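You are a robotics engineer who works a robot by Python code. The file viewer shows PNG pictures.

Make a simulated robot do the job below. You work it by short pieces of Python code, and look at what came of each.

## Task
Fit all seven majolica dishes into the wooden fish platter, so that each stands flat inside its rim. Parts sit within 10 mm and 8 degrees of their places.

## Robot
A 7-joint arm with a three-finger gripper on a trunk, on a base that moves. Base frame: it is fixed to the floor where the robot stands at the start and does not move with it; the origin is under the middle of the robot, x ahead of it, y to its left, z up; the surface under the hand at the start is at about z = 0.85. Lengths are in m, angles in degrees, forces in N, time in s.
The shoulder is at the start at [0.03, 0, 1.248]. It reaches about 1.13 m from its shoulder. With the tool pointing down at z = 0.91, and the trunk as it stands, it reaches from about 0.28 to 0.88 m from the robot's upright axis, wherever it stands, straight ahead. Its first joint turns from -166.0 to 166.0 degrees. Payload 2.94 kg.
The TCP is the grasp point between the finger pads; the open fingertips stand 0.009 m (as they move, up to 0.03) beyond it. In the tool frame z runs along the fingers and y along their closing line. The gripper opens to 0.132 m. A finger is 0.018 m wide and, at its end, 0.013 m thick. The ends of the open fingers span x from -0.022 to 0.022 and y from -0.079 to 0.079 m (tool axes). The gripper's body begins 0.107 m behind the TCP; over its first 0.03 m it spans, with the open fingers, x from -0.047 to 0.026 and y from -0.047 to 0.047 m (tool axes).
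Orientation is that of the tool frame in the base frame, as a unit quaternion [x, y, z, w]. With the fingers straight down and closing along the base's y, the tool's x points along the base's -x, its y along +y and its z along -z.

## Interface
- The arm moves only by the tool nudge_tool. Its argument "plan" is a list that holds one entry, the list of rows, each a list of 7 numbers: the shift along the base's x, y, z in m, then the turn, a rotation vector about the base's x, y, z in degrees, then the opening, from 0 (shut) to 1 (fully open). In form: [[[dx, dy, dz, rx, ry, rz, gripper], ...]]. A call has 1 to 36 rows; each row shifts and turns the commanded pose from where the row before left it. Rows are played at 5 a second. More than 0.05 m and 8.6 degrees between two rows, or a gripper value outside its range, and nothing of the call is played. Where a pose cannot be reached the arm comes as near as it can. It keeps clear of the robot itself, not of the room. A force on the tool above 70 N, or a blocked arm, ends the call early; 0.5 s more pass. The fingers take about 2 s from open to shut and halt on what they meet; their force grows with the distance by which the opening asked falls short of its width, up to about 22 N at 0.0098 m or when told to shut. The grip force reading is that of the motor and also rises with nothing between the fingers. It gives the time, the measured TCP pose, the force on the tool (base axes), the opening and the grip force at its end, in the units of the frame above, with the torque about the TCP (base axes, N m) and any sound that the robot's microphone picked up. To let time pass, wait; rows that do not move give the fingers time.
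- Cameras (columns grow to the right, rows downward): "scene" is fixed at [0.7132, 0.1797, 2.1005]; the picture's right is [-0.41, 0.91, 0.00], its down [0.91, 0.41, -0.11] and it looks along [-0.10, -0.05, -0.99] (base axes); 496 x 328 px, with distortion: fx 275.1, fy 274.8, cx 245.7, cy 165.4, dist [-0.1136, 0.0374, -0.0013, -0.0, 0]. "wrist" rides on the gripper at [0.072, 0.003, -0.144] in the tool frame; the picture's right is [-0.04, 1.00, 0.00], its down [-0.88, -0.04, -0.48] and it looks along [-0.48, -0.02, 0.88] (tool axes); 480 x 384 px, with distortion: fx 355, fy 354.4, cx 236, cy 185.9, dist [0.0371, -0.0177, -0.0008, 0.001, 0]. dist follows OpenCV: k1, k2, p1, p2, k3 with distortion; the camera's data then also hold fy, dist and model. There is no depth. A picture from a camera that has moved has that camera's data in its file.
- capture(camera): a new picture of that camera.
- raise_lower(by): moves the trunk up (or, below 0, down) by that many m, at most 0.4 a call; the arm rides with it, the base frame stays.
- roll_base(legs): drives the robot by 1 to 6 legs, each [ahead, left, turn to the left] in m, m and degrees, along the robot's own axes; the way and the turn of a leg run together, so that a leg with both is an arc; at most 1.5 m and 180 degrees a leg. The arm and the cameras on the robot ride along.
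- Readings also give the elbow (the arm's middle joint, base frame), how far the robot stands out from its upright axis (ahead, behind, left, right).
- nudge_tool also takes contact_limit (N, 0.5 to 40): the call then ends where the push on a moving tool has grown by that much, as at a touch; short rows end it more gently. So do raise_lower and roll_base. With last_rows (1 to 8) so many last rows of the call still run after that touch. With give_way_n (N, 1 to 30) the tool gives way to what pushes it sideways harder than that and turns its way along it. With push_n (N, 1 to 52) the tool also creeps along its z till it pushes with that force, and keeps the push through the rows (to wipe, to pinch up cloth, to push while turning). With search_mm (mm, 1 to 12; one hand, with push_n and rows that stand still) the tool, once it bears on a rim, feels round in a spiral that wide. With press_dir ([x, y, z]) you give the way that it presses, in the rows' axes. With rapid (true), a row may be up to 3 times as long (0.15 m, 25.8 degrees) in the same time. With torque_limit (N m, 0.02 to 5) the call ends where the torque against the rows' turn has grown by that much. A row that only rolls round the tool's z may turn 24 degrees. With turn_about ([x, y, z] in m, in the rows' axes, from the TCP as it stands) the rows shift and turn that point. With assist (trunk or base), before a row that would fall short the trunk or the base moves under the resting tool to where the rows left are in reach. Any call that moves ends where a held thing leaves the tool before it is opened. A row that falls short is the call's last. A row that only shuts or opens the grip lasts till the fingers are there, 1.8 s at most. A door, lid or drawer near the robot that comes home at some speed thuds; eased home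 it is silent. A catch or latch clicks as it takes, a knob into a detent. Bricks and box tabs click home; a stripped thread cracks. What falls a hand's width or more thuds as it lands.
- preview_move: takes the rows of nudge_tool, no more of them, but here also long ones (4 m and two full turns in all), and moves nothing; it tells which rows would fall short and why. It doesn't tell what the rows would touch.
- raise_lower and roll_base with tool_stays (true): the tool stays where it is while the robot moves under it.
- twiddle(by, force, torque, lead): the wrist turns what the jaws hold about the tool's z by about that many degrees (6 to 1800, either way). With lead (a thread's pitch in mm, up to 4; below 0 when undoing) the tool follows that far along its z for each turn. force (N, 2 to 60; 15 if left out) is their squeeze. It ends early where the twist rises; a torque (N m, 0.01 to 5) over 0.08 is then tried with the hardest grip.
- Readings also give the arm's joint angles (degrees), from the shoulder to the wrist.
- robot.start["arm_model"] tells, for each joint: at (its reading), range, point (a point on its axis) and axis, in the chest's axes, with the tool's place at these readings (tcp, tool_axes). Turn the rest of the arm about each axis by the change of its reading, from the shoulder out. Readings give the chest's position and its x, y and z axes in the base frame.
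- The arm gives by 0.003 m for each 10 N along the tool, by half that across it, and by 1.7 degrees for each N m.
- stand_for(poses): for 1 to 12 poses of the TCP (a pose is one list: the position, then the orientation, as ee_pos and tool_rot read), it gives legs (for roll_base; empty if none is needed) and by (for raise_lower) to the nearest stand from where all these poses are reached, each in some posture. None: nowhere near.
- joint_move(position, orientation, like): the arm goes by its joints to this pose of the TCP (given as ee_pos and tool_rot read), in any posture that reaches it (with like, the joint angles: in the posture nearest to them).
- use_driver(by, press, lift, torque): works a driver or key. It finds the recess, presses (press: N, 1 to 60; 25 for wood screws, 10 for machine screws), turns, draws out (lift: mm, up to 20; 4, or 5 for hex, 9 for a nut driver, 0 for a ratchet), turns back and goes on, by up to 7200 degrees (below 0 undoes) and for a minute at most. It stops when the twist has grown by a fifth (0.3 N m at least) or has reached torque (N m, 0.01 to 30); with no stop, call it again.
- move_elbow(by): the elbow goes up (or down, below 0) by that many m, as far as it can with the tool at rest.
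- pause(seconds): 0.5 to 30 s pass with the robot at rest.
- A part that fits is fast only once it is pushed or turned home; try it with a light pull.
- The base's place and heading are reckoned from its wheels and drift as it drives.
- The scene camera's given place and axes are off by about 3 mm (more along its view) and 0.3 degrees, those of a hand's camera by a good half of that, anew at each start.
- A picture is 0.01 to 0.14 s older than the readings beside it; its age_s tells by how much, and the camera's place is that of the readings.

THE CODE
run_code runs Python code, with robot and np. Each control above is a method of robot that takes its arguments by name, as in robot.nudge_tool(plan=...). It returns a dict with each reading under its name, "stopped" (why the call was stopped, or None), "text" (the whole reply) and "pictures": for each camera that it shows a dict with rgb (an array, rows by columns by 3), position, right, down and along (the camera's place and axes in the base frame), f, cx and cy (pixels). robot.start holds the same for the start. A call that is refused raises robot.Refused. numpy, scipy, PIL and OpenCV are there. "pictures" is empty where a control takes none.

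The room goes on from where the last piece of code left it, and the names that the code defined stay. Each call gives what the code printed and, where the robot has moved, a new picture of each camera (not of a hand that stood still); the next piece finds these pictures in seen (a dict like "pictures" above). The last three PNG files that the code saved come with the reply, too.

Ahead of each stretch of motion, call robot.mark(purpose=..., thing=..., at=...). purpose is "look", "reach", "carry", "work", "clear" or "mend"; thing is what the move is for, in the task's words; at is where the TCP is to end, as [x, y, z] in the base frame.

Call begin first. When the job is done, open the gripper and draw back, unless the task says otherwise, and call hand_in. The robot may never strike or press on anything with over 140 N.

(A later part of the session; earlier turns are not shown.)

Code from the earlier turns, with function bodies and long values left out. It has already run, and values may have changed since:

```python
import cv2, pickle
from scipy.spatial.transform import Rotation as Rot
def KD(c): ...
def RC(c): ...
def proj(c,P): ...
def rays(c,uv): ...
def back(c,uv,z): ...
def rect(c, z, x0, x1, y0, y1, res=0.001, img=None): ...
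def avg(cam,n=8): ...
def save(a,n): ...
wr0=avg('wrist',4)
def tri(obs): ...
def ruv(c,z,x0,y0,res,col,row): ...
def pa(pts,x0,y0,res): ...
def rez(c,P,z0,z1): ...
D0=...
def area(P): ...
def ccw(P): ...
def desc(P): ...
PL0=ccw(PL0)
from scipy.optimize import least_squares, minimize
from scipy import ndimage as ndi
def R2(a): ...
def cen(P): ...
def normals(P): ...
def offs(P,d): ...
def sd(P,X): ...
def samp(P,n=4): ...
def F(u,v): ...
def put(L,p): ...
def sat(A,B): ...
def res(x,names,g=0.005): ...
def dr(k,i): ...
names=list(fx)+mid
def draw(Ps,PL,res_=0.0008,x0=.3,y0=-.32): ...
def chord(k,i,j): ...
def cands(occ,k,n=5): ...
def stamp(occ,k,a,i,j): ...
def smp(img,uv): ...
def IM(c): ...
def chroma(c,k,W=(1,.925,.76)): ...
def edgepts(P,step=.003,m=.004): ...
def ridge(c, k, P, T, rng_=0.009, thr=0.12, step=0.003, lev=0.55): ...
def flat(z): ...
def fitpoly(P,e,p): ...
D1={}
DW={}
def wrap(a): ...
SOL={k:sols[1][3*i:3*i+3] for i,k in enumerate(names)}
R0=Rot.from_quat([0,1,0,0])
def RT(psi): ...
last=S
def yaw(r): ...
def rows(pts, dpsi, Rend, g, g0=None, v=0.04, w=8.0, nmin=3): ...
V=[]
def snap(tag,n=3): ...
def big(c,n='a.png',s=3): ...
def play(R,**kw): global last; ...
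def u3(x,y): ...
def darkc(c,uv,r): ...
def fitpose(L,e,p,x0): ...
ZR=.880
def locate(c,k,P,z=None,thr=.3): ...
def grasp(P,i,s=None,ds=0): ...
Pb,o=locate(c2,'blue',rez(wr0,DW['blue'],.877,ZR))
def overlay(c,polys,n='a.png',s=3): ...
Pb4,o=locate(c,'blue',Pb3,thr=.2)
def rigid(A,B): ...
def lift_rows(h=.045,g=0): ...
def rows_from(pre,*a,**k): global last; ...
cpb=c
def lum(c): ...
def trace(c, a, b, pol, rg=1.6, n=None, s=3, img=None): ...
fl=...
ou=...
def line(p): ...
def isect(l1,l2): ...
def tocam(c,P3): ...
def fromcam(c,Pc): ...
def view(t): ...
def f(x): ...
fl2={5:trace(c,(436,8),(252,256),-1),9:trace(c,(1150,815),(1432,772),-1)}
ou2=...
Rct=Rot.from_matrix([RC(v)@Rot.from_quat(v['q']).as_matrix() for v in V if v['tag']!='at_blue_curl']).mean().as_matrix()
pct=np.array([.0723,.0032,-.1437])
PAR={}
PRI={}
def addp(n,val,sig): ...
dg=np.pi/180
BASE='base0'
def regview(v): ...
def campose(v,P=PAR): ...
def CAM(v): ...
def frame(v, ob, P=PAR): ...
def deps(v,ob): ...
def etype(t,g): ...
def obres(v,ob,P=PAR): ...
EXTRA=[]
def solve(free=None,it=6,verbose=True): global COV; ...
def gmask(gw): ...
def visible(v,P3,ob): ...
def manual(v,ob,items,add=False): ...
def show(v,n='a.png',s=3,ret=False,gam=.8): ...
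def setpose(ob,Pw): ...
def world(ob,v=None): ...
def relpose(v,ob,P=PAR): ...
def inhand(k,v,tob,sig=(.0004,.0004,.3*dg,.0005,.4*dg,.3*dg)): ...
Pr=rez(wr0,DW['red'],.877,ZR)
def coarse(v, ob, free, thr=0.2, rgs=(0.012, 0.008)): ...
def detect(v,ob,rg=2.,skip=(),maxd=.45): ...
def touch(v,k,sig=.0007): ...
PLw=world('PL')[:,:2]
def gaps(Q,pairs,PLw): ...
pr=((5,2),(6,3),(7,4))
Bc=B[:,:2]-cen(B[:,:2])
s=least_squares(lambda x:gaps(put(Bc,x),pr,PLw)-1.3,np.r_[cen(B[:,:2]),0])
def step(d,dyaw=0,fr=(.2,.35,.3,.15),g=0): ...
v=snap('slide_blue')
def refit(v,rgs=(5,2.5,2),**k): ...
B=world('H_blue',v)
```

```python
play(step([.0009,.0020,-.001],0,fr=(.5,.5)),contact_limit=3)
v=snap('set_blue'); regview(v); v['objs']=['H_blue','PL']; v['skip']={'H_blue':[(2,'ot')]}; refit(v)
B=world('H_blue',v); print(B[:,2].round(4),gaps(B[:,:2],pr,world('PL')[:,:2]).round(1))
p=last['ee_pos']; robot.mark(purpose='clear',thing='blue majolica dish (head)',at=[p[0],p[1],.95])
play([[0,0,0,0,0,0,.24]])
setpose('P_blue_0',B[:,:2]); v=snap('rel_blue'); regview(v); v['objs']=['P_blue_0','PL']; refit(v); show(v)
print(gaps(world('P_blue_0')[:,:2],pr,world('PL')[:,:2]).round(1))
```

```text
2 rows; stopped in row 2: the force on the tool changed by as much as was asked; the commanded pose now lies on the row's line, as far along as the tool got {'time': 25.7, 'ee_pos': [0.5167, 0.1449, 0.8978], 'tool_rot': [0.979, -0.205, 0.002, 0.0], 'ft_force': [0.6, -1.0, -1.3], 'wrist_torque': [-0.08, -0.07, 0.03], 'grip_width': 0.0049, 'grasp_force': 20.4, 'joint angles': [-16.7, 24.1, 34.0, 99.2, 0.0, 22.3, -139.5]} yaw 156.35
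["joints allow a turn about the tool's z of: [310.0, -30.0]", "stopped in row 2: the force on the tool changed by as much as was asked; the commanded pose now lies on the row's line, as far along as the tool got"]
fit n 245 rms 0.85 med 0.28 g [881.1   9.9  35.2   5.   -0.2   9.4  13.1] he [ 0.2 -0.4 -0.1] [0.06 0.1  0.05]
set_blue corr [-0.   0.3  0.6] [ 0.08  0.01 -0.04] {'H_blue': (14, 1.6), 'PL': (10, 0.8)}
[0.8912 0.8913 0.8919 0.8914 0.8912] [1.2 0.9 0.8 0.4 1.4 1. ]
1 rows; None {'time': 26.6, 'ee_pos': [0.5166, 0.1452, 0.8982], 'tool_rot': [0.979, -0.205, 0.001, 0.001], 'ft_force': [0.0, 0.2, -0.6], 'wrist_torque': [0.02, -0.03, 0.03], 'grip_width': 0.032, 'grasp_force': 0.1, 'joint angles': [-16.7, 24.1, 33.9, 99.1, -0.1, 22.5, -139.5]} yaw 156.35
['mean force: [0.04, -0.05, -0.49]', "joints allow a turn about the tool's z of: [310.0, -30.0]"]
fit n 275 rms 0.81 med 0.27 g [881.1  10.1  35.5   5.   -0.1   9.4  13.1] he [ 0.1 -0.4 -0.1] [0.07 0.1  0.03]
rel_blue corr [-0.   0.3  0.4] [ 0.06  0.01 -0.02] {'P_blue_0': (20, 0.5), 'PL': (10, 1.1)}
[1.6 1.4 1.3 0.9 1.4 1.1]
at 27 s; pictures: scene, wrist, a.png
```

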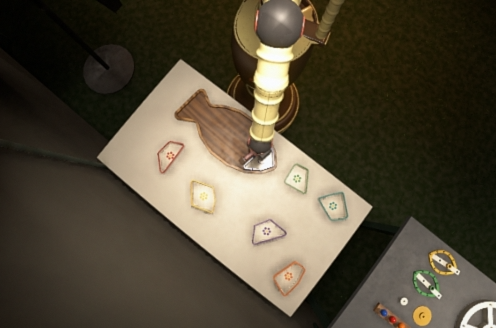

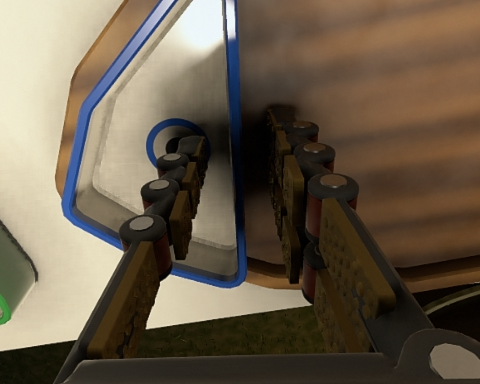

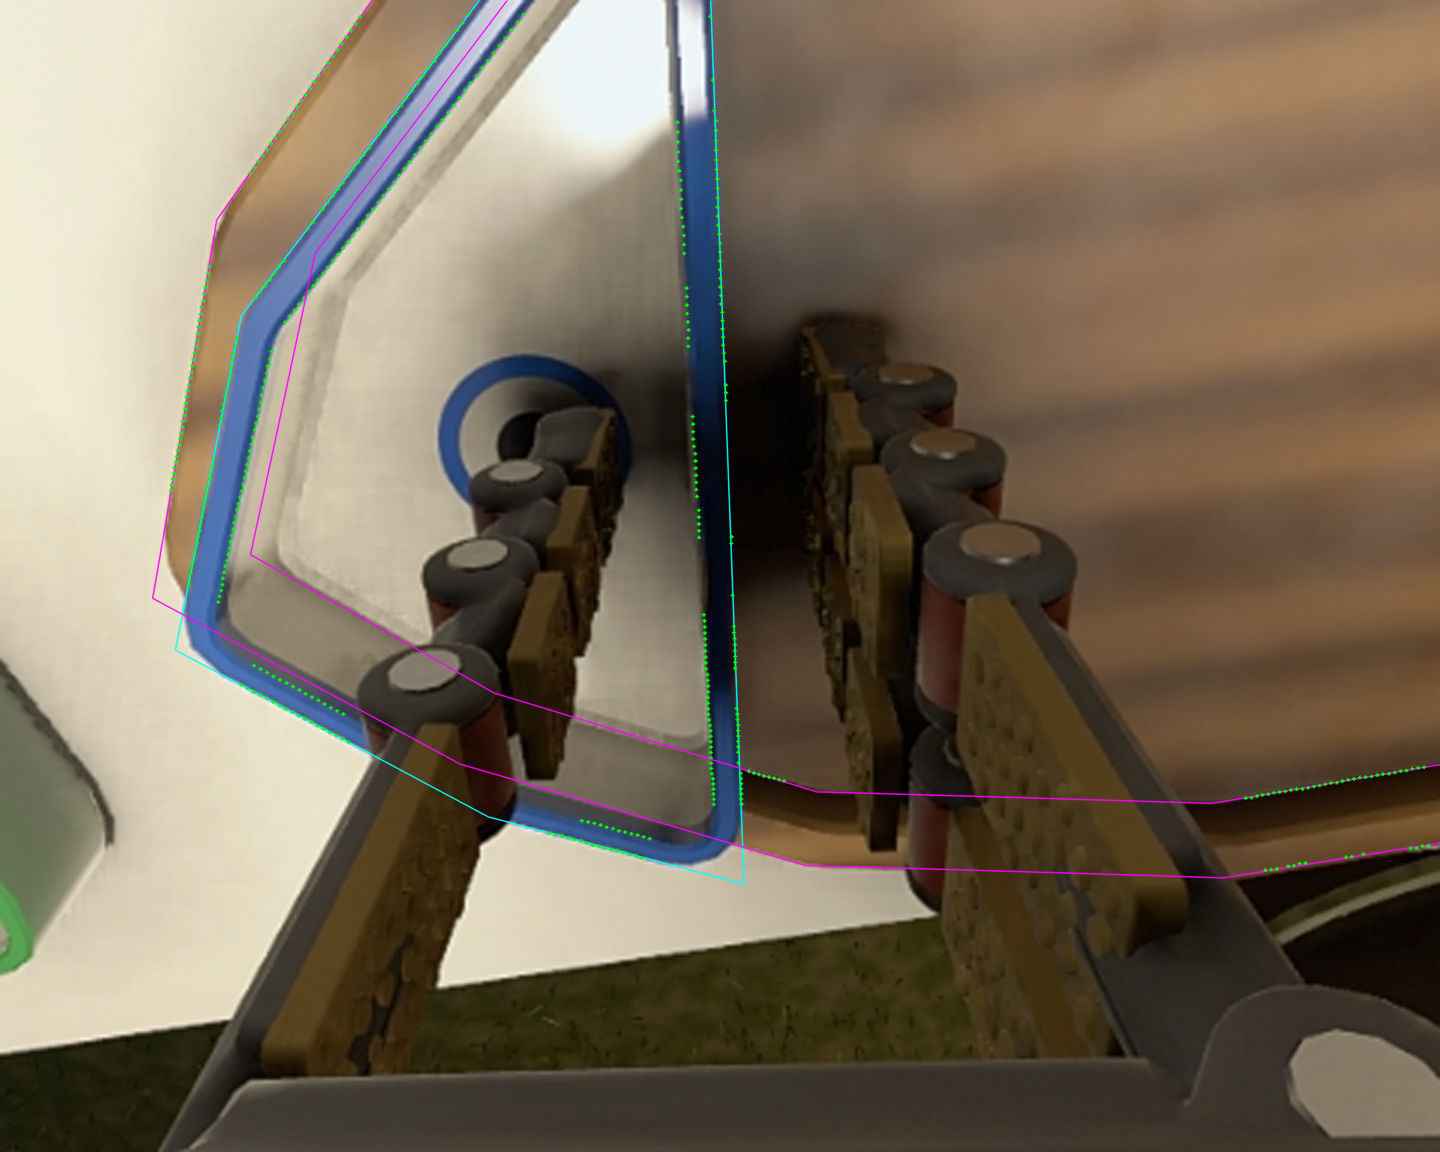

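```python
D1['teal']=ccw(np.array([D1['teal'][4],D1['teal'][1],D1['teal'][2],D1['teal'][3]])); D1['purple']=D0['purple']
for k in ['green','yellow','teal','purple','orange']:
    P=cen(D1[k])+(D1[k]-cen(D1[k]))*.993+[-.003,.002]; addp('S_'+k,P-cen(P),.0025); setpose('T_'+k+'_0',P)
def up(h=.045,g=.24): return step([0,0,h],0,fr=(.12,.24,.3,.34),g=g)
def approach(k,e,dps=None,via=(),z=.95,s=None,pre=None,g_=.24):
    g,ps=grasp(world('T_'+k+'_0')[:,:2],e,s); d=wrap(ps-yaw(last))
    if dps is not None: d+=360*round((dps-d)/360)
    robot.mark(purpose='reach',thing=k+' majolica dish',at=[float(g[0]),float(g[1]),.89])
    play(rows_from(up() if pre is None else pre,list(via)+[[*g,z]],d,RT(ps),g_))
def look(tag,objs,co=(),**k):
    v=snap(tag); regview(v); v['objs']=list(objs)
    for ob in co: coarse(v,ob,[ob])
    refit(v,**k); show(v); return v
approach('green',3,via=[[.525,.22,.97]])
v=look('pre_green',['T_green_0','P_blue_0','PL'],co=['T_green_0'])
print(*desc(world('T_green_0')[:,:2]),grasp(world('T_green_0')[:,:2],3),PAR['T_green_0']-PRI['T_green_0'][0])
```

```text
11 rows; None {'time': 29.2, 'ee_pos': [0.5334, 0.3171, 0.9483], 'tool_rot': [0.998, -0.065, 0.002, 0.002], 'ft_force': [0.4, -0.3, 0.1], 'wrist_torque': [-0.03, 0.0, -0.01], 'grip_width': 0.032, 'grasp_force': 0.1, 'joint angles': [-32.3, 28.4, 27.6, 88.7, -0.4, 34.9, -139.9]} yaw 172.55
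["joints allow a turn about the tool's z of: [310.0, -30.0]"]
fit n 305 rms 0.79 med 0.25 g [880.8  10.   34.6   5.   -0.1   9.3  13.1] he [-0.  -0.2 -0.2] [ 0.07  0.12 -0.01]
pre_green corr [-0.2 -0.3  0.5] [ 0.06 -0.02 -0.08] {'T_green_0': (16, 1.3), 'P_blue_0': (10, 0.4), 'PL': (4, 0.4)}
len [109.6 111.4  61.3  99.2] dir [  83.9 -162.4  -93.5   -8.2] ang at vertex [ 87.9  66.3 111.   94.8] area 8618 (array([0.53308714, 0.31339549]), np.float64(171.78892554599736)) [ 0.00047916 -0.00323407 -0.00558252]
at 29 s; pictures: scene, wrist, a.png
```

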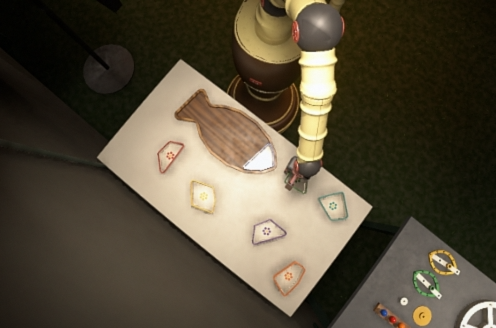

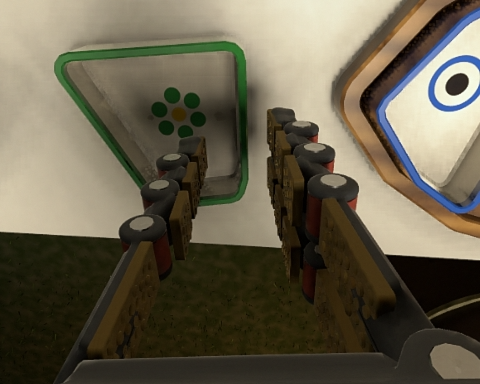

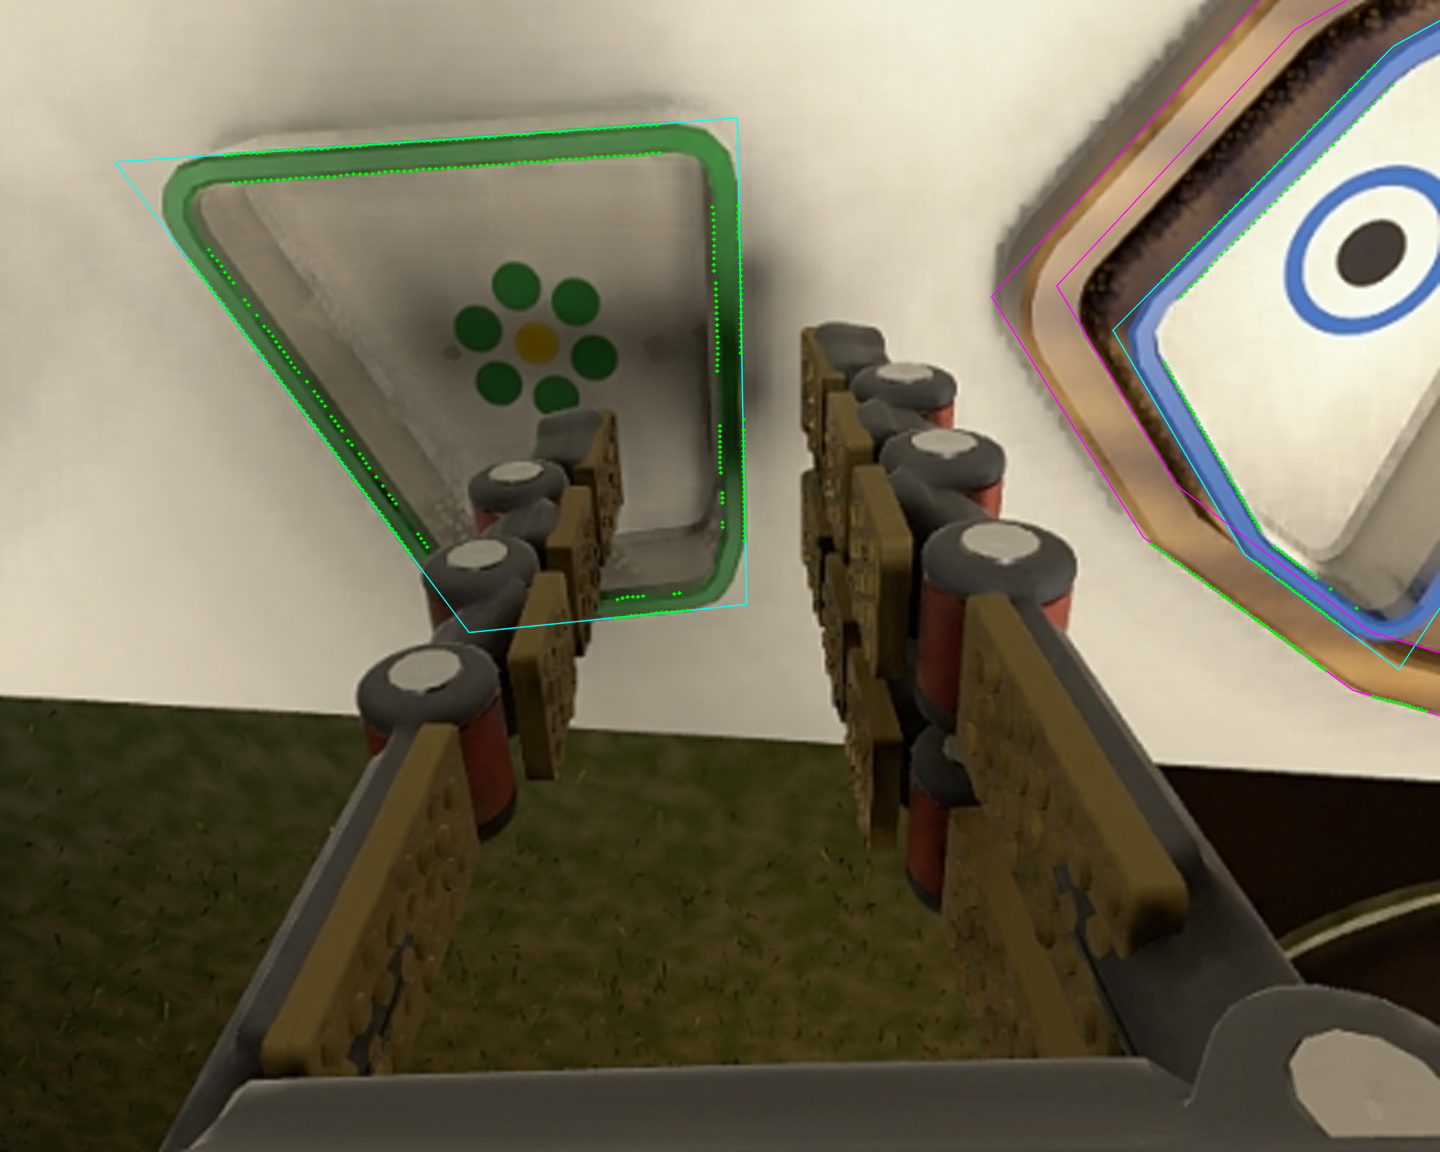

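```python
x=PAR['H_blue']; Lh=put(PAR['S_blue'].reshape(-1,2),x[:3]); e=Lh[1]-Lh[2]; print('wall yaw in hand',np.degrees(np.arctan2(e[1],e[0])),'y at tcp',Lh[2,1]+e[1]*(.0723-Lh[2,0])/e[0],'z',x[3],x[4:]/dg)
WY=np.degrees(np.arctan2(e[1],e[0])); TC=np.array([.0723,Lh[2,1]+e[1]*(.0723-Lh[2,0])/e[0],-.1437])
def toolest(v):
    p,Rc=campose(v); Rt=Rc.T@Rct@np.diag([-1.,1,-1]); return p+Rt@TC,np.degrees(np.arctan2(Rt[1,0],Rt[0,0]))+WY,Rt
def useest(v):
    global last
    p,ps,Rt=toolest(v); last=dict(last); last['ee_pos']=list(p); last['tool_rot']=list((Rot.from_matrix(Rt)*Rot.from_euler('z',WY,degrees=True)*R0).as_quat())
def descend(k,e,z,s=None,extra=()):
    ob='T_'+k+'_0'; useest(V[-1]); g,ps=grasp(world(ob)[:,:2],e,s)
    play(rows([[*g,.922],[*g,z]],wrap(ps-yaw(last)),RT(ps),.24,v=.012),contact_limit=4)
    v=snap('at_'+k); regview(v); v['objs']=[ob]+list(extra)
    P,_=locate(CAM(v),k,world(ob)[:,:2],z=PAR['g'][0],thr=.15)
    if np.abs(P-world(ob)[:,:2]).max()>.005: print('MOVED?'); show(v); return False
    refit(v); p,y,_=toolest(v); g,ps=grasp(world(ob)[:,:2],e,s); d=(g-p[:2])@R2(np.radians(y)); print('offset along/across',(d*1000).round(1),'yaw',round(wrap(ps-y),2),'z',p[2].round(4))
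    show(v); return abs(d[1])<.003 and last['stopped'] is None
def pinch(k,extra=()):
    play([[0,0,0,0,0,0,0]]); ob='T_'+k+'_1'; setpose(ob,world('T_'+k+'_0')[:,:2])
    v=look('grip_'+k,[ob]+list(extra)); inhand(k,v,ob); print('moved by grip',PAR[ob]-PAR['T_'+k+'_0'])
if descend('green',3,.891,extra=['P_blue_0']): pinch('green',['P_blue_0'])
```

```text
wall yaw in hand -0.07026858995679776 y at tcp -0.0034018407295780904 z -0.1506911104861204 [0.42884644 0.09755275]
7 rows; None {'time': 32.1, 'ee_pos': [0.5329, 0.3135, 0.8927], 'tool_rot': [0.998, -0.07, 0.0, -0.003], 'ft_force': [0.0, 0.8, 0.2], 'wrist_torque': [-0.04, 0.0, -0.01], 'grip_width': 0.032, 'grasp_force': 0.0, 'joint angles': [-31.7, 33.0, 29.8, 86.8, 0.7, 29.9, -140.9]} yaw 171.98
["joints allow a turn about the tool's z of: [310.0, -30.0]"]
green n 118 rms 0.34 shift [-0.   0.8] -0.05 edge res [(40, 0.2), (42, 0.3), (11, 0.7), (25, 0.6)]
fit n 331 rms 0.76 med 0.24 g [881.   10.   34.7   5.   -0.1   9.3  13.1] he [ 0.  -0.2 -0.1] [0.08 0.12 0.01]
at_green corr [-0.  -0.  -0.9] [-0.02 -0.04  0.04] {'T_green_0': (16, 0.7), 'P_blue_0': (10, 0.7)}
offset along/across [0.2 0.3] yaw -0.13 z 0.8915
1 rows; None {'time': 33.3, 'ee_pos': [0.533, 0.3139, 0.8928], 'tool_rot': [0.998, -0.07, -0.001, -0.002], 'ft_force': [-0.3, -1.2, 0.2], 'wrist_torque': [0.03, 0.02, 0.05], 'grip_width': 0.0048, 'grasp_force': 21.0, 'joint angles': [-31.8, 33.2, 29.7, 86.6, 0.6, 30.1, -140.8]} yaw 171.98
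['mean force: [-0.04, -0.14, -0.14]', "joints allow a turn about the tool's z of: [310.0, -30.0]"]
fit n 351 rms 0.75 med 0.24 g [881.1  10.   34.7   5.   -0.1   9.3  13.1] he [ 0.1 -0.3 -0.1] [0.09 0.13 0.04]
grip_green corr [ 0.3  0.1 -0.2] [-0.03  0.03  0.05] {'T_green_1': (10, 1.4), 'P_blue_0': (10, 0.5)}
moved by grip [0.00027046 0.00114917 0.00099686]
at 33 s; pictures: scene, wrist, a.png
```

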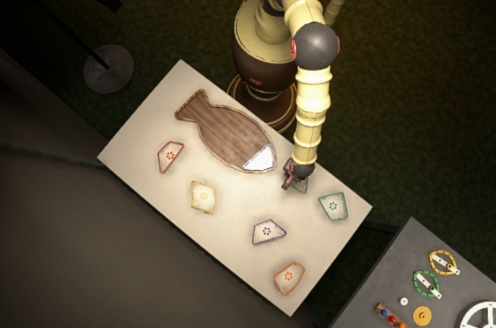

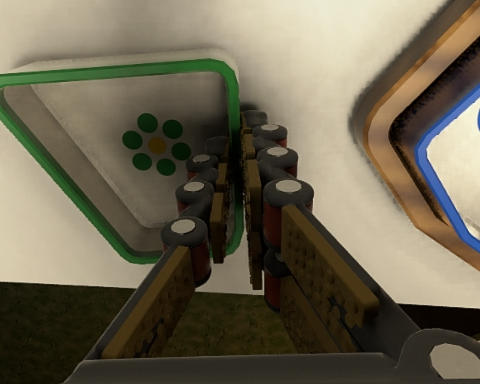

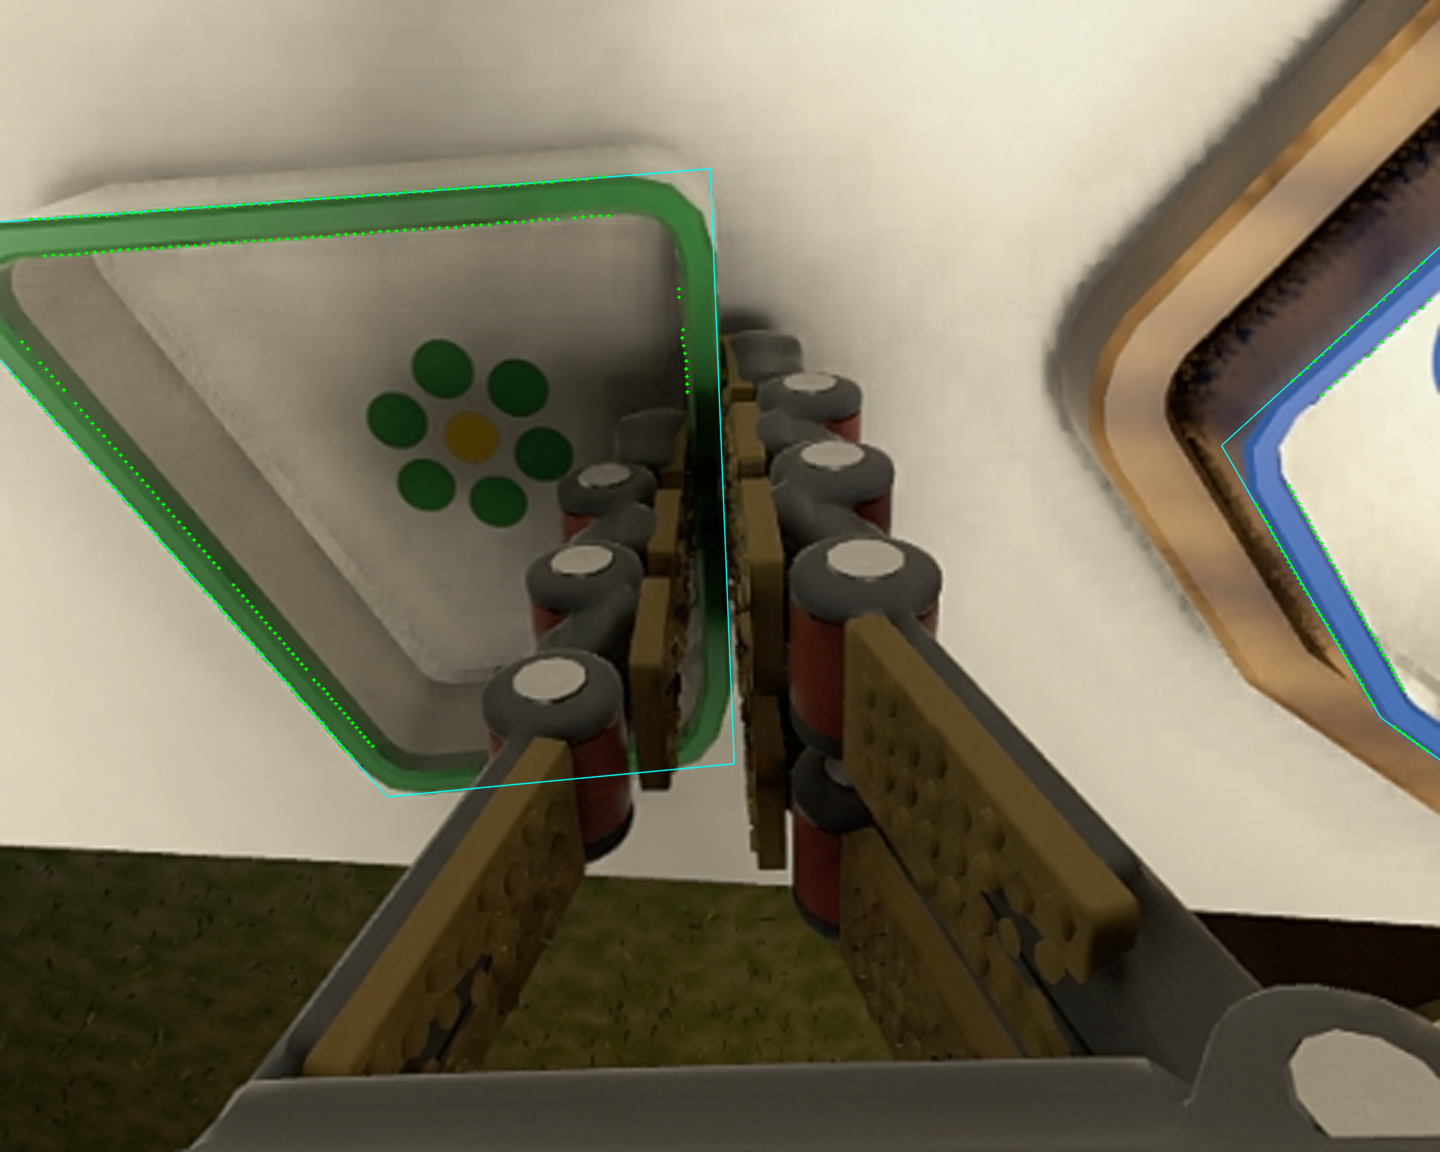

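```python
def rounded(P,r=.009,sharp=()):
    N=normals(P); o=[]
    for i in range(len(P)):
        a0=np.arctan2(N[i-1,1],N[i-1,0]); d=(np.arctan2(N[i,1],N[i,0])-a0)%(2*np.pi); rr=.001 if i in sharp else r
        c=P[i]-rr*(N[i]+N[i-1])/(1+N[i]@N[i-1]); A=a0+np.linspace(0,d,max(2,int(d/.4)+1)); o.append(c+rr*np.c_[np.cos(A),np.sin(A)])
    return np.concatenate(o)
SHARP={'red':(0,3),'purple':(0,3)}
def SH(k): return PAR['S_'+k].reshape(-1,2)
def RS(k): return rounded(SH(k),sharp=SHARP.get(k,()))
PLACED={'blue':'P_blue_0'}; PLO='PL'
def PLW(): return world(PLO)[:,:2]
def plr():
    P=PLW(); N=normals(P); o=[]
    for i in range(15):
        if i in (1,13):
            rr=.02; c=P[i]+rr*(N[i]+N[i-1])/(1+N[i]@N[i-1]); a0=np.arctan2(N[i-1,1],N[i-1,0]); d=np.radians(wrap(np.degrees(np.arctan2(N[i,1],N[i,0])-a0))); A=a0+np.linspace(0,d,5); o+=list(c-rr*np.c_[np.cos(A),np.sin(A)])
        else: o.append(P[i])
    return np.array(o)
LAY={}
for k in names:
    if k=='blue': continue
    LAY[k]=np.r_[SOL[k][:2]+[-.003,.002],SOL[k][2]]
def layout(G=.0045,verbose=True):
    ks=[k for k in LAY if k not in PLACED]; RSs={k:RS(k) for k in names}; PLw=PLW()
    def polys(x):
        d={k:put(RSs[k],x[3*i:3*i+3]) for i,k in enumerate(ks)}; d.update({k:put(RSs[k],PAR[o]) for k,o in PLACED.items()}); return d
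    adj=[('purple','red'),('red','orange'),('red','teal'),('orange','teal'),('orange','green'),('teal','yellow'),('teal','green'),('green','yellow'),('green','blue'),('yellow','blue')]
    def f(x):
        d=polys(x); r=[np.maximum(0,sd(PLw,d[k])+.0025+G/2)*1.4 for k in ks]
        for a,b in adj: r+=[np.maximum(0,G+.005-sd(d[a],d[b])),np.maximum(0,G+.005-sd(d[b],d[a]))]
        return np.concatenate(r)*1000
    s=least_squares(f,np.concatenate([LAY[k] for k in ks]),x_scale=np.tile([.001,.001,.02],len(ks)),max_nfev=60)
    for i,k in enumerate(ks): LAY[k]=s.x[3*i:3*i+3]
    d=polys(s.x)
    if verbose:
        print('rim gaps',{k:round(float(-sd(PLw,d[k]).max()*1000-2.5),1) for k in d}); print({a+'-'+b:round(float(min(sd(d[a],d[b]).min(),sd(d[b],d[a]).min())*1000-5),1) for a,b in adj})
        save(draw({k:offs(P,.0025) for k,P in d.items()},PLw,.0004),'b.png')
layout(.006)
print({k:(v[:2].round(4),np.degrees(v[2]).round(1)) for k,v in LAY.items()})
```

```text
rim gaps {'purple': -1.4, 'red': -0.3, 'yellow': -0.5, 'green': 0.0, 'teal': -1.9, 'orange': -1.5, 'blue': 0.3}
{'purple-red': 3.5, 'red-orange': 2.9, 'red-teal': 0.8, 'orange-teal': 0.2, 'orange-green': 1.4, 'teal-yellow': 0.9, 'teal-green': 6.6, 'green-yellow': 1.1, 'green-blue': 2.8, 'yellow-blue': 0.5}
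{'purple': (array([ 0.4298, -0.2068]), np.float64(210.0)), 'red': (array([ 0.4594, -0.1144]), np.float64(7.8)), 'yellow': (array([0.5476, 0.0684]), np.float64(240.8)), 'green': (array([0.4523, 0.1056]), np.float64(249.4)), 'teal': (array([ 0.5099, -0.0345]), np.float64(301.4)), 'orange': (array([ 0.414 , -0.0005]), np.float64(99.9))}
at 33 s; pictures: b.png
```

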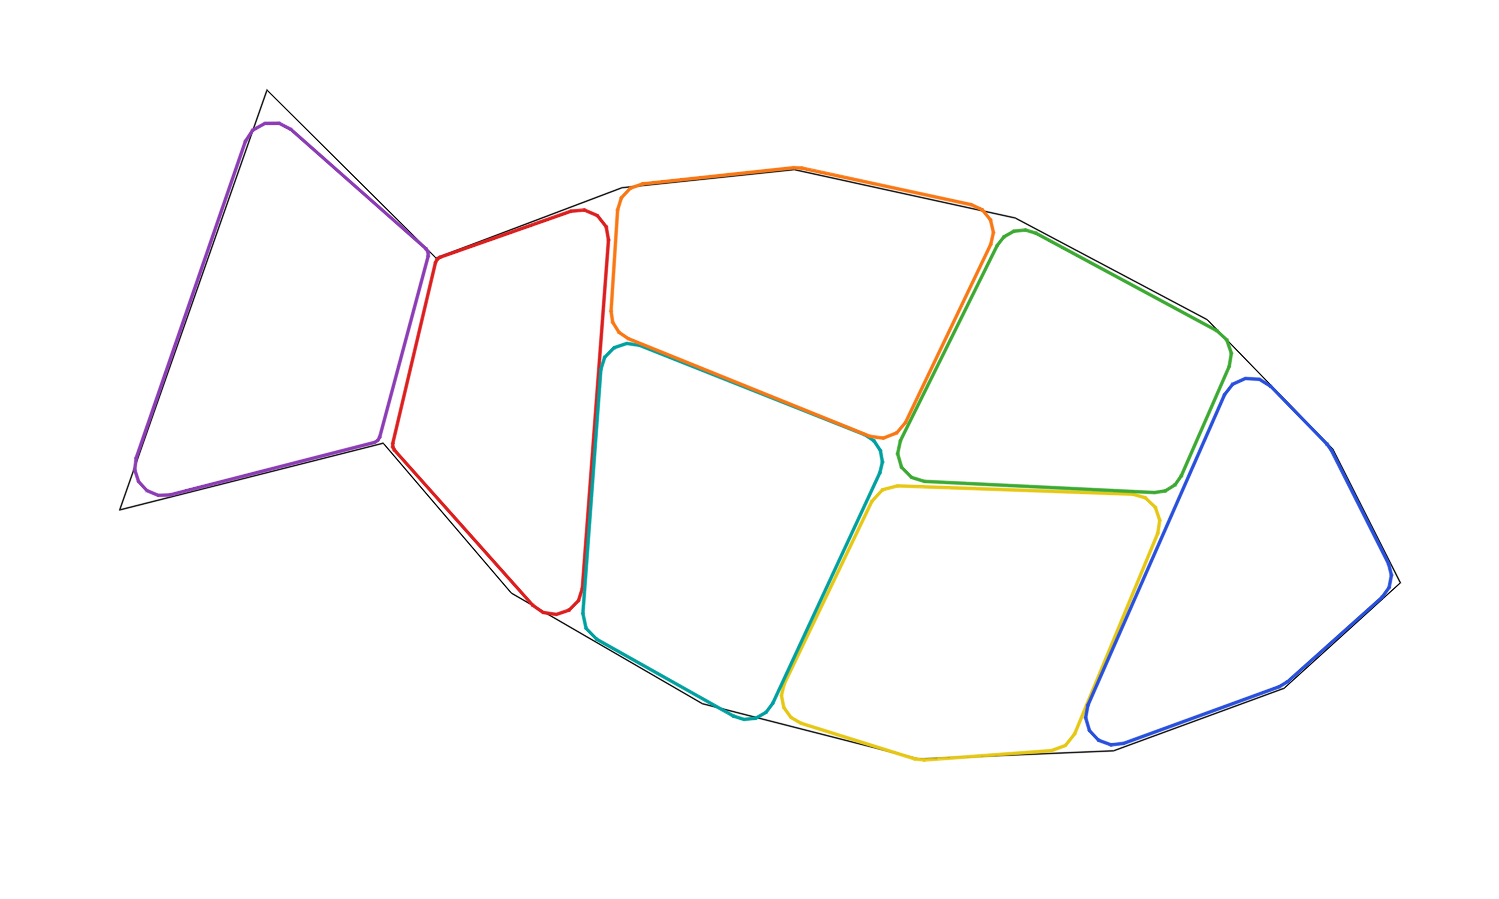

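```python
def target_tool(k,v,x):
    # tool position and yaw change that bring the held dish to planar pose x
    p,y,_=toolest(v); B=world('H_'+k,v)[:,:2]; th,t=rigid(B,put(SH(k),x)); return R2(th)@p[:2]+t,np.degrees(th)
def zset(k,v): return toolest(v)[0][2]+PAR['g'][0]+PAR['g'][1]-frame(v,'H_'+k)[1][2]
def carry(k,x,dps=None,via=(),z=.945,zc=.975):
    v=V[-1]; useest(v); tp,d=target_tool(k,v,x)
    if dps is not None: d+=360*round((dps-d)/360)
    robot.mark(purpose='carry',thing=k+' majolica dish',at=[float(tp[0]),float(tp[1]),float(zset(k,v))])
    p0=np.array(last['ee_pos'][:2]); via=list(via) or [[*(p0+(tp-p0)*.15),zc],[*(p0+(tp-p0)*.85),zc]]
    R=rows_from(up(.05,0),via+[[*tp,z]],d,RT(yaw(last)+d),0); t=robot.preview_move(plan=[R])['text']
    if 'every row' not in t: print(t); raise RuntimeError('reach')
    play(R)
def report(k,x):
    Q=put(RS(k),x); o={'rim':round(float(-sd(plr(),Q).max()*1000-2.5),1)}
    for j,ob in PLACED.items():
        if j==k: continue
        A=put(RS(j),PAR[ob]); d=min(sd(A,Q).min(),sd(Q,A).min())*1000-5
        if d<30: o[j]=round(float(d),1)
    return o
def egap(k,x,de,other,oe,m=.01):
    Q=put(SH(k),x); a,b=Q[de],Q[(de+1)%len(Q)]; e=(b-a)/np.linalg.norm(b-a); p=np.array([a+e*m,b-e*m])
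    if other=='PL': A=PLW(); return (-(p-A[oe])@normals(A)[oe]-.0025)*1000
    A=put(SH(other),PAR[PLACED[other]] if other in PLACED else LAY[other]); return ((p-A[oe])@normals(A)[oe]-.005)*1000
def goal(k,cons,show_=True):
    s=least_squares(lambda x:np.concatenate([(egap(k,x,*c[:3])-c[3])*(c[4] if len(c)>4 else 1) for c in cons]),LAY[k],x_scale=[.001,.001,.02])
    if show_: print('goal',s.x.round(4),[egap(k,s.x,*c[:3]).round(1).tolist() for c in cons],report(k,s.x))
    return s.x
def heldx(k,v): th,t=rigid(SH(k),world('H_'+k,v)[:,:2]); return np.r_[t,th]
def status(k,v,cons):
    x=heldx(k,v); print('now',x.round(4),[egap(k,x,*c[:3]).round(1).tolist() for c in cons],report(k,x),'above seat',((world('H_'+k,v)[:,2]-PAR['g'][0]-PAR['g'][1])*1000).round(1),'tilt in hand',(PAR['H_'+k][4:]/dg).round(2))
cg=lambda a,b:[(3,'PL',9,a),(2,'blue',1,b)]
goal('green',cg(1.,1.2)); xg=goal('green',cg(5,6))
carry('green',xg)
v=look('pre_place_green',['H_green','P_blue_0','PL']); status('green',v,cg(0,0))
```

```text
goal [0.4524 0.1074 4.3589] [[1.1, 0.9], [1.0, 1.4]] {'rim': -1.4, 'blue': 1.0}
goal [0.4538 0.1016 4.3589] [[5.1, 4.9], [5.8, 6.2]] {'rim': 3.8, 'blue': 5.8}
20 rows; None {'time': 37.6, 'ee_pos': [0.4118, 0.121, 0.9438], 'tool_rot': [-0.516, 0.857, 0.002, -0.004], 'ft_force': [-0.6, 0.5, -2.3], 'wrist_torque': [0.01, 0.06, -0.02], 'grip_width': 0.0048, 'grasp_force': 20.2, 'joint angles': [-17.3, 8.5, 38.0, 114.4, 0.8, 19.3, -45.6]} yaw 62.1
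["joints allow a turn about the tool's z of: [210.0, -120.0]"]
fit n 385 rms 0.72 med 0.24 g [881.1   9.7  34.8   5.   -0.1   9.3  13.1] he [ 1.4 -0.3 -0.1] [0.1  0.18 0.1 ]
pre_place_green corr [-0.   0.4  1. ] [0.12 0.02 0.17] {'H_green': (10, 0.9), 'P_blue_0': (14, 1.0), 'PL': (4, 0.2)}
now [ 0.4509  0.1013 -1.9207] [[2.3, 2.4], [6.1, 6.7]] {'rim': 1.4, 'blue': 6.1} above seat [43.7 42.1 42.4 43.3] tilt in hand [0.64 0.16]
at 38 s; pictures: scene, wrist, a.png
```

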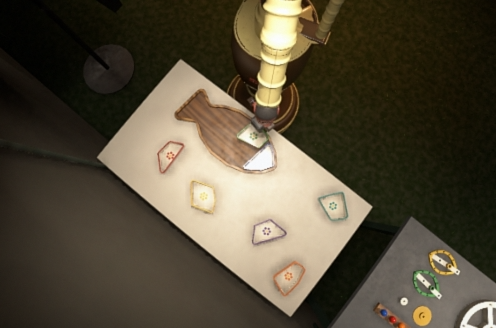

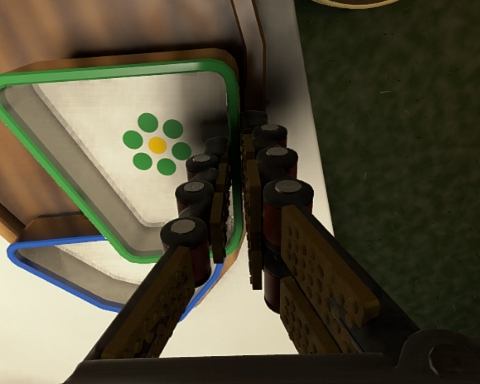

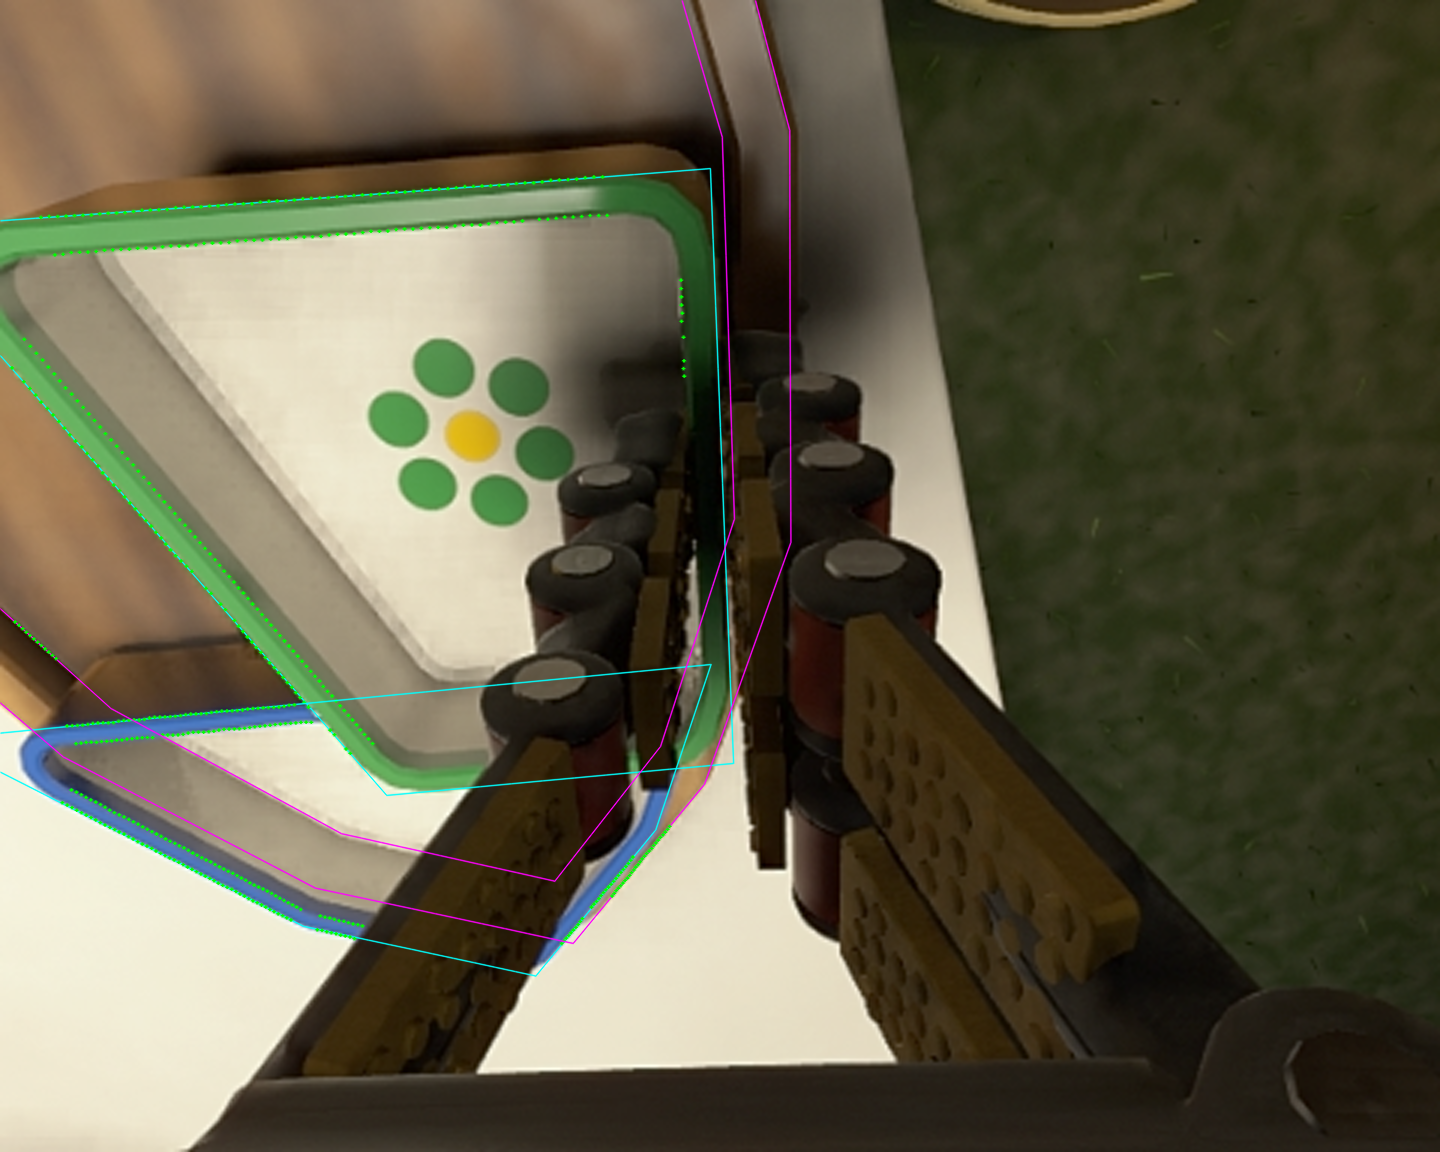

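```python
g_=PAR['g']; pg=PRI['g']; PAR['g']=np.r_[g_[:5],.0108,.014,.0018]; PRI['g']=(np.r_[pg[0][:5],.011,.014,.002],np.r_[pg[1],.001])
def etype(t,g):
    if t=='fl': return (0,0)
    return {'ot':(g[3]/2,0),'it':(-g[3]/2,0),'ob':(g[3]/2,-g[4]),'ib':(-g[3]/2,-g[4]),'foot':(g[3]/2,-g[2]),'ou':(g[6],g[5]-g[7]),'to':(g[6]-g[7],g[5]),'tn':(g[6]-g[7],g[5]),'ti':(g[7],g[5])}[t]
def detect(v,ob,rg=2.,skip=(),maxd=.45):
    c=CAM(v); R,t,L=frame(v,ob); g=PAR['g']; N=normals(L); cc=(c['position']-t)@R; isP=ob[:2]=='PL'
    if 'sq' not in v: v['sq']=[ndi.spline_filter(np.sqrt(IM(v)[...,i]+4)) for i in range(3)]
    ei,p,_=edgepts(L,.0012,.006 if isP else .003); E=[];T_=[];U=[];Sg=[];dots=[]
    skip=tuple(skip)+tuple(v.get('skip',{}).get(ob,()))
    if not isP: ch=chroma(v,ob.split('_')[1])/(IM(v).mean(-1)+12)*100
    for i in range(len(L)):
        side=(cc[:2]-L[i])@N[i]; tn=side/cc[2]
        if isP: tys=(['fl'] if tn<-.1 else [])+(['to'] if tn<-1 else ['ou'] if tn<.04 else [])+(['ti'] if -.25<tn<.5 and rg<3 else [])+(['tn'] if tn>.04 and rg<3 else [])
        else: tys=['ot','ib'] if side<-.002 else ['it','ob'] if side>.002 else ['it','ot']
        for ty in tys:
            if (i,ty) in skip or i in skip or ty in skip: continue
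            o,z=etype(ty,g); q=p[ei==i]
            if isP and i in (0,12): q=q[:-7]
            if isP and i in (1,13): q=q[7:]
            W=lambda q,o,z:np.c_[q+N[i]*o,np.full(len(q),z)]@R.T+t
            if len(q)<6: continue
            ok=visible(v,W(q,o,z),ob)&(np.linalg.norm(W(q,o,z)-c['position'],axis=1)<maxd)
            if not isP:
                um=proj(c,W(q,o*.5,0)); ok&=ndi.map_coordinates(ch,[um[:,1],um[:,0]],order=1)>.25
            q=q[ok]
            if len(q)<8: continue
            uv=proj(c,W(q,o,z)); tg=proj(c,W(q+np.array([-N[i,1],N[i,0]])*.001,o,z))-uv; tg/=np.linalg.norm(tg,axis=1)[:,None]
            nn=np.c_[-tg[:,1],tg[:,0]]; nn*=np.sign(((proj(c,W(q,o+.001,z))-uv)*nn).sum(1))[:,None]
            ts=np.arange(-rg,rg+.01,.1); Q=uv[:,None,None]+nn[:,None,None]*ts[None,:,None,None]+tg[:,None,None]*np.array([-1,0,1.])[None,None,:,None]
            A=np.stack([ndi.map_coordinates(s_,[Q[...,1],Q[...,0]],order=3,prefilter=False,mode='mirror').mean(-1) for s_ in v['sq']],-1); D=np.gradient(A,axis=1)*10
            if isP: D=(D@[.3,.59,.11])*(-1 if ty in ('fl','tn') else 1)
            else:
                D=np.linalg.norm(D,axis=-1)/1.73; Q1=Q[:,:,1]; dn=nn[:,None]*np.sign(o)*1.5
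                cs=lambda Q:ndi.map_coordinates(ch,[Q[...,1],Q[...,0]],order=1,mode='nearest')
                D=D*(cs(Q1-dn)-cs(Q1+dn)>.08)
            m=D.argmax(1); ar=np.arange(len(m)); ok=(m>0)&(m<len(ts)-1)&(D.max(1)>.35)&(D[ar,m-1]>0)&(D[ar,(m+1)%len(ts)]>0); d=ts[m]; s=(q-L[i])@np.array([-N[i,1],N[i,0]])
            if ok.sum()<8: continue
            best=None; id_=np.where(ok)[0]; rr=np.random.default_rng(0)
            for _ in range(60):
                a,b=rr.choice(id_,2,replace=False); inl=ok&(abs(d-(d[a]+(d[b]-d[a])*(s-s[a])/(s[b]-s[a])))<.35)
                if best is None or inl.sum()>best.sum(): best=inl
            if best.sum()<max(8,.35*len(q)): continue
            pf=np.polyfit(s[best],d[best],1); id_=np.where(best)[0]
            for j in (id_[int(len(id_)*.15)],id_[int(len(id_)*.85)]):
                E.append(i);T_.append(ty);U.append(uv[j]+nn[j]*np.polyval(pf,s[j]));Sg.append(np.hypot(.28,.8/np.sqrt(len(id_)))*(1.4 if ty in('ib','ob','ti','tn') else 1))
            dots.append((uv+nn*d[:,None])[best])
    if E: v['obs'][ob]=dict(e=np.array(E),t=T_,uv=np.array(U),r=rays(v,np.array(U))@RC(v).T,s=np.array(Sg),dots=np.concatenate(dots))
    else: v['obs'].pop(ob,None)
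for t in ('at_green','grip_green'): view(t)['objs'].append('PL')
def redo(only=None,n=2):
  for _ in range(n):
    for w in V:
        for ob in w.get('objs',[]):
            if only is None or only in ob: detect(w,ob,rg=1.5 if w['tag']=='start' and ob!='PL' else 2.4,maxd=.8 if w['tag']=='start' else .45)
    solve(it=4)
redo('PL',3)
show(v); show(wr0,'b.png'); show(view('at_green'),'c.png'); status('green',v,cg(0,0)); print(report('blue',PAR['P_blue_0']),gaps(world('P_blue_0')[:,:2],pr+((8,0),),PLW()).round(1))
def worst(th=2.5):
    for w in V:
        for ob in w.get('obs',{}):
            r=obres(w,ob); O=w['obs'][ob]; b=[(int(O['e'][i]),O['t'][i],round(float(r[i]),1)) for i in np.where(abs(r)>th)[0]]
            if b: print(w['tag'],ob,b)
worst()
```

```text
fit n 421 rms 0.84 med 0.28 g [881.    9.6  34.3   5.   -0.1  10.8  13.2   1.5] he [ 0.  -0.5 -0.3] [ 0.12 -0.02  0.12]
fit n 437 rms 0.7 med 0.25 g [881.1   9.6  34.1   5.   -0.1  11.   13.1   1.7] he [-0.2 -0.6 -0.3] [ 0.17 -0.04  0.13]
fit n 435 rms 0.71 med 0.25 g [881.1   9.6  34.    5.   -0.1  11.   13.2   1.7] he [-0.2 -0.6 -0.3] [ 0.17 -0.05  0.12]
now [ 0.4525  0.1014 -1.9157] [[3.2, 4.1], [5.9, 6.5]] {'rim': 2.1, 'blue': 5.9} above seat [43.  41.4 41.8 42.7] tilt in hand [0.49 0.21]
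{'rim': -0.1} [ 1.3  1.   0.7  0.2  0.5 -0.   0.4  0.2]
pre_blue2 T_blue_0 [(1, 'ob', 3.0), (4, 'ib', 3.3), (4, 'ib', 3.5)]
lift_blue H_blue [(1, 'it', -3.5)]
pre_place_blue H_blue [(4, 'ot', -2.9)]
touch_blue H_blue [(3, 'ot', 3.4)]
slide_blue H_blue [(2, 'ot', 5.5), (2, 'ot', 4.6)]
at 38 s; pictures: a.png, b.png, c.png
```

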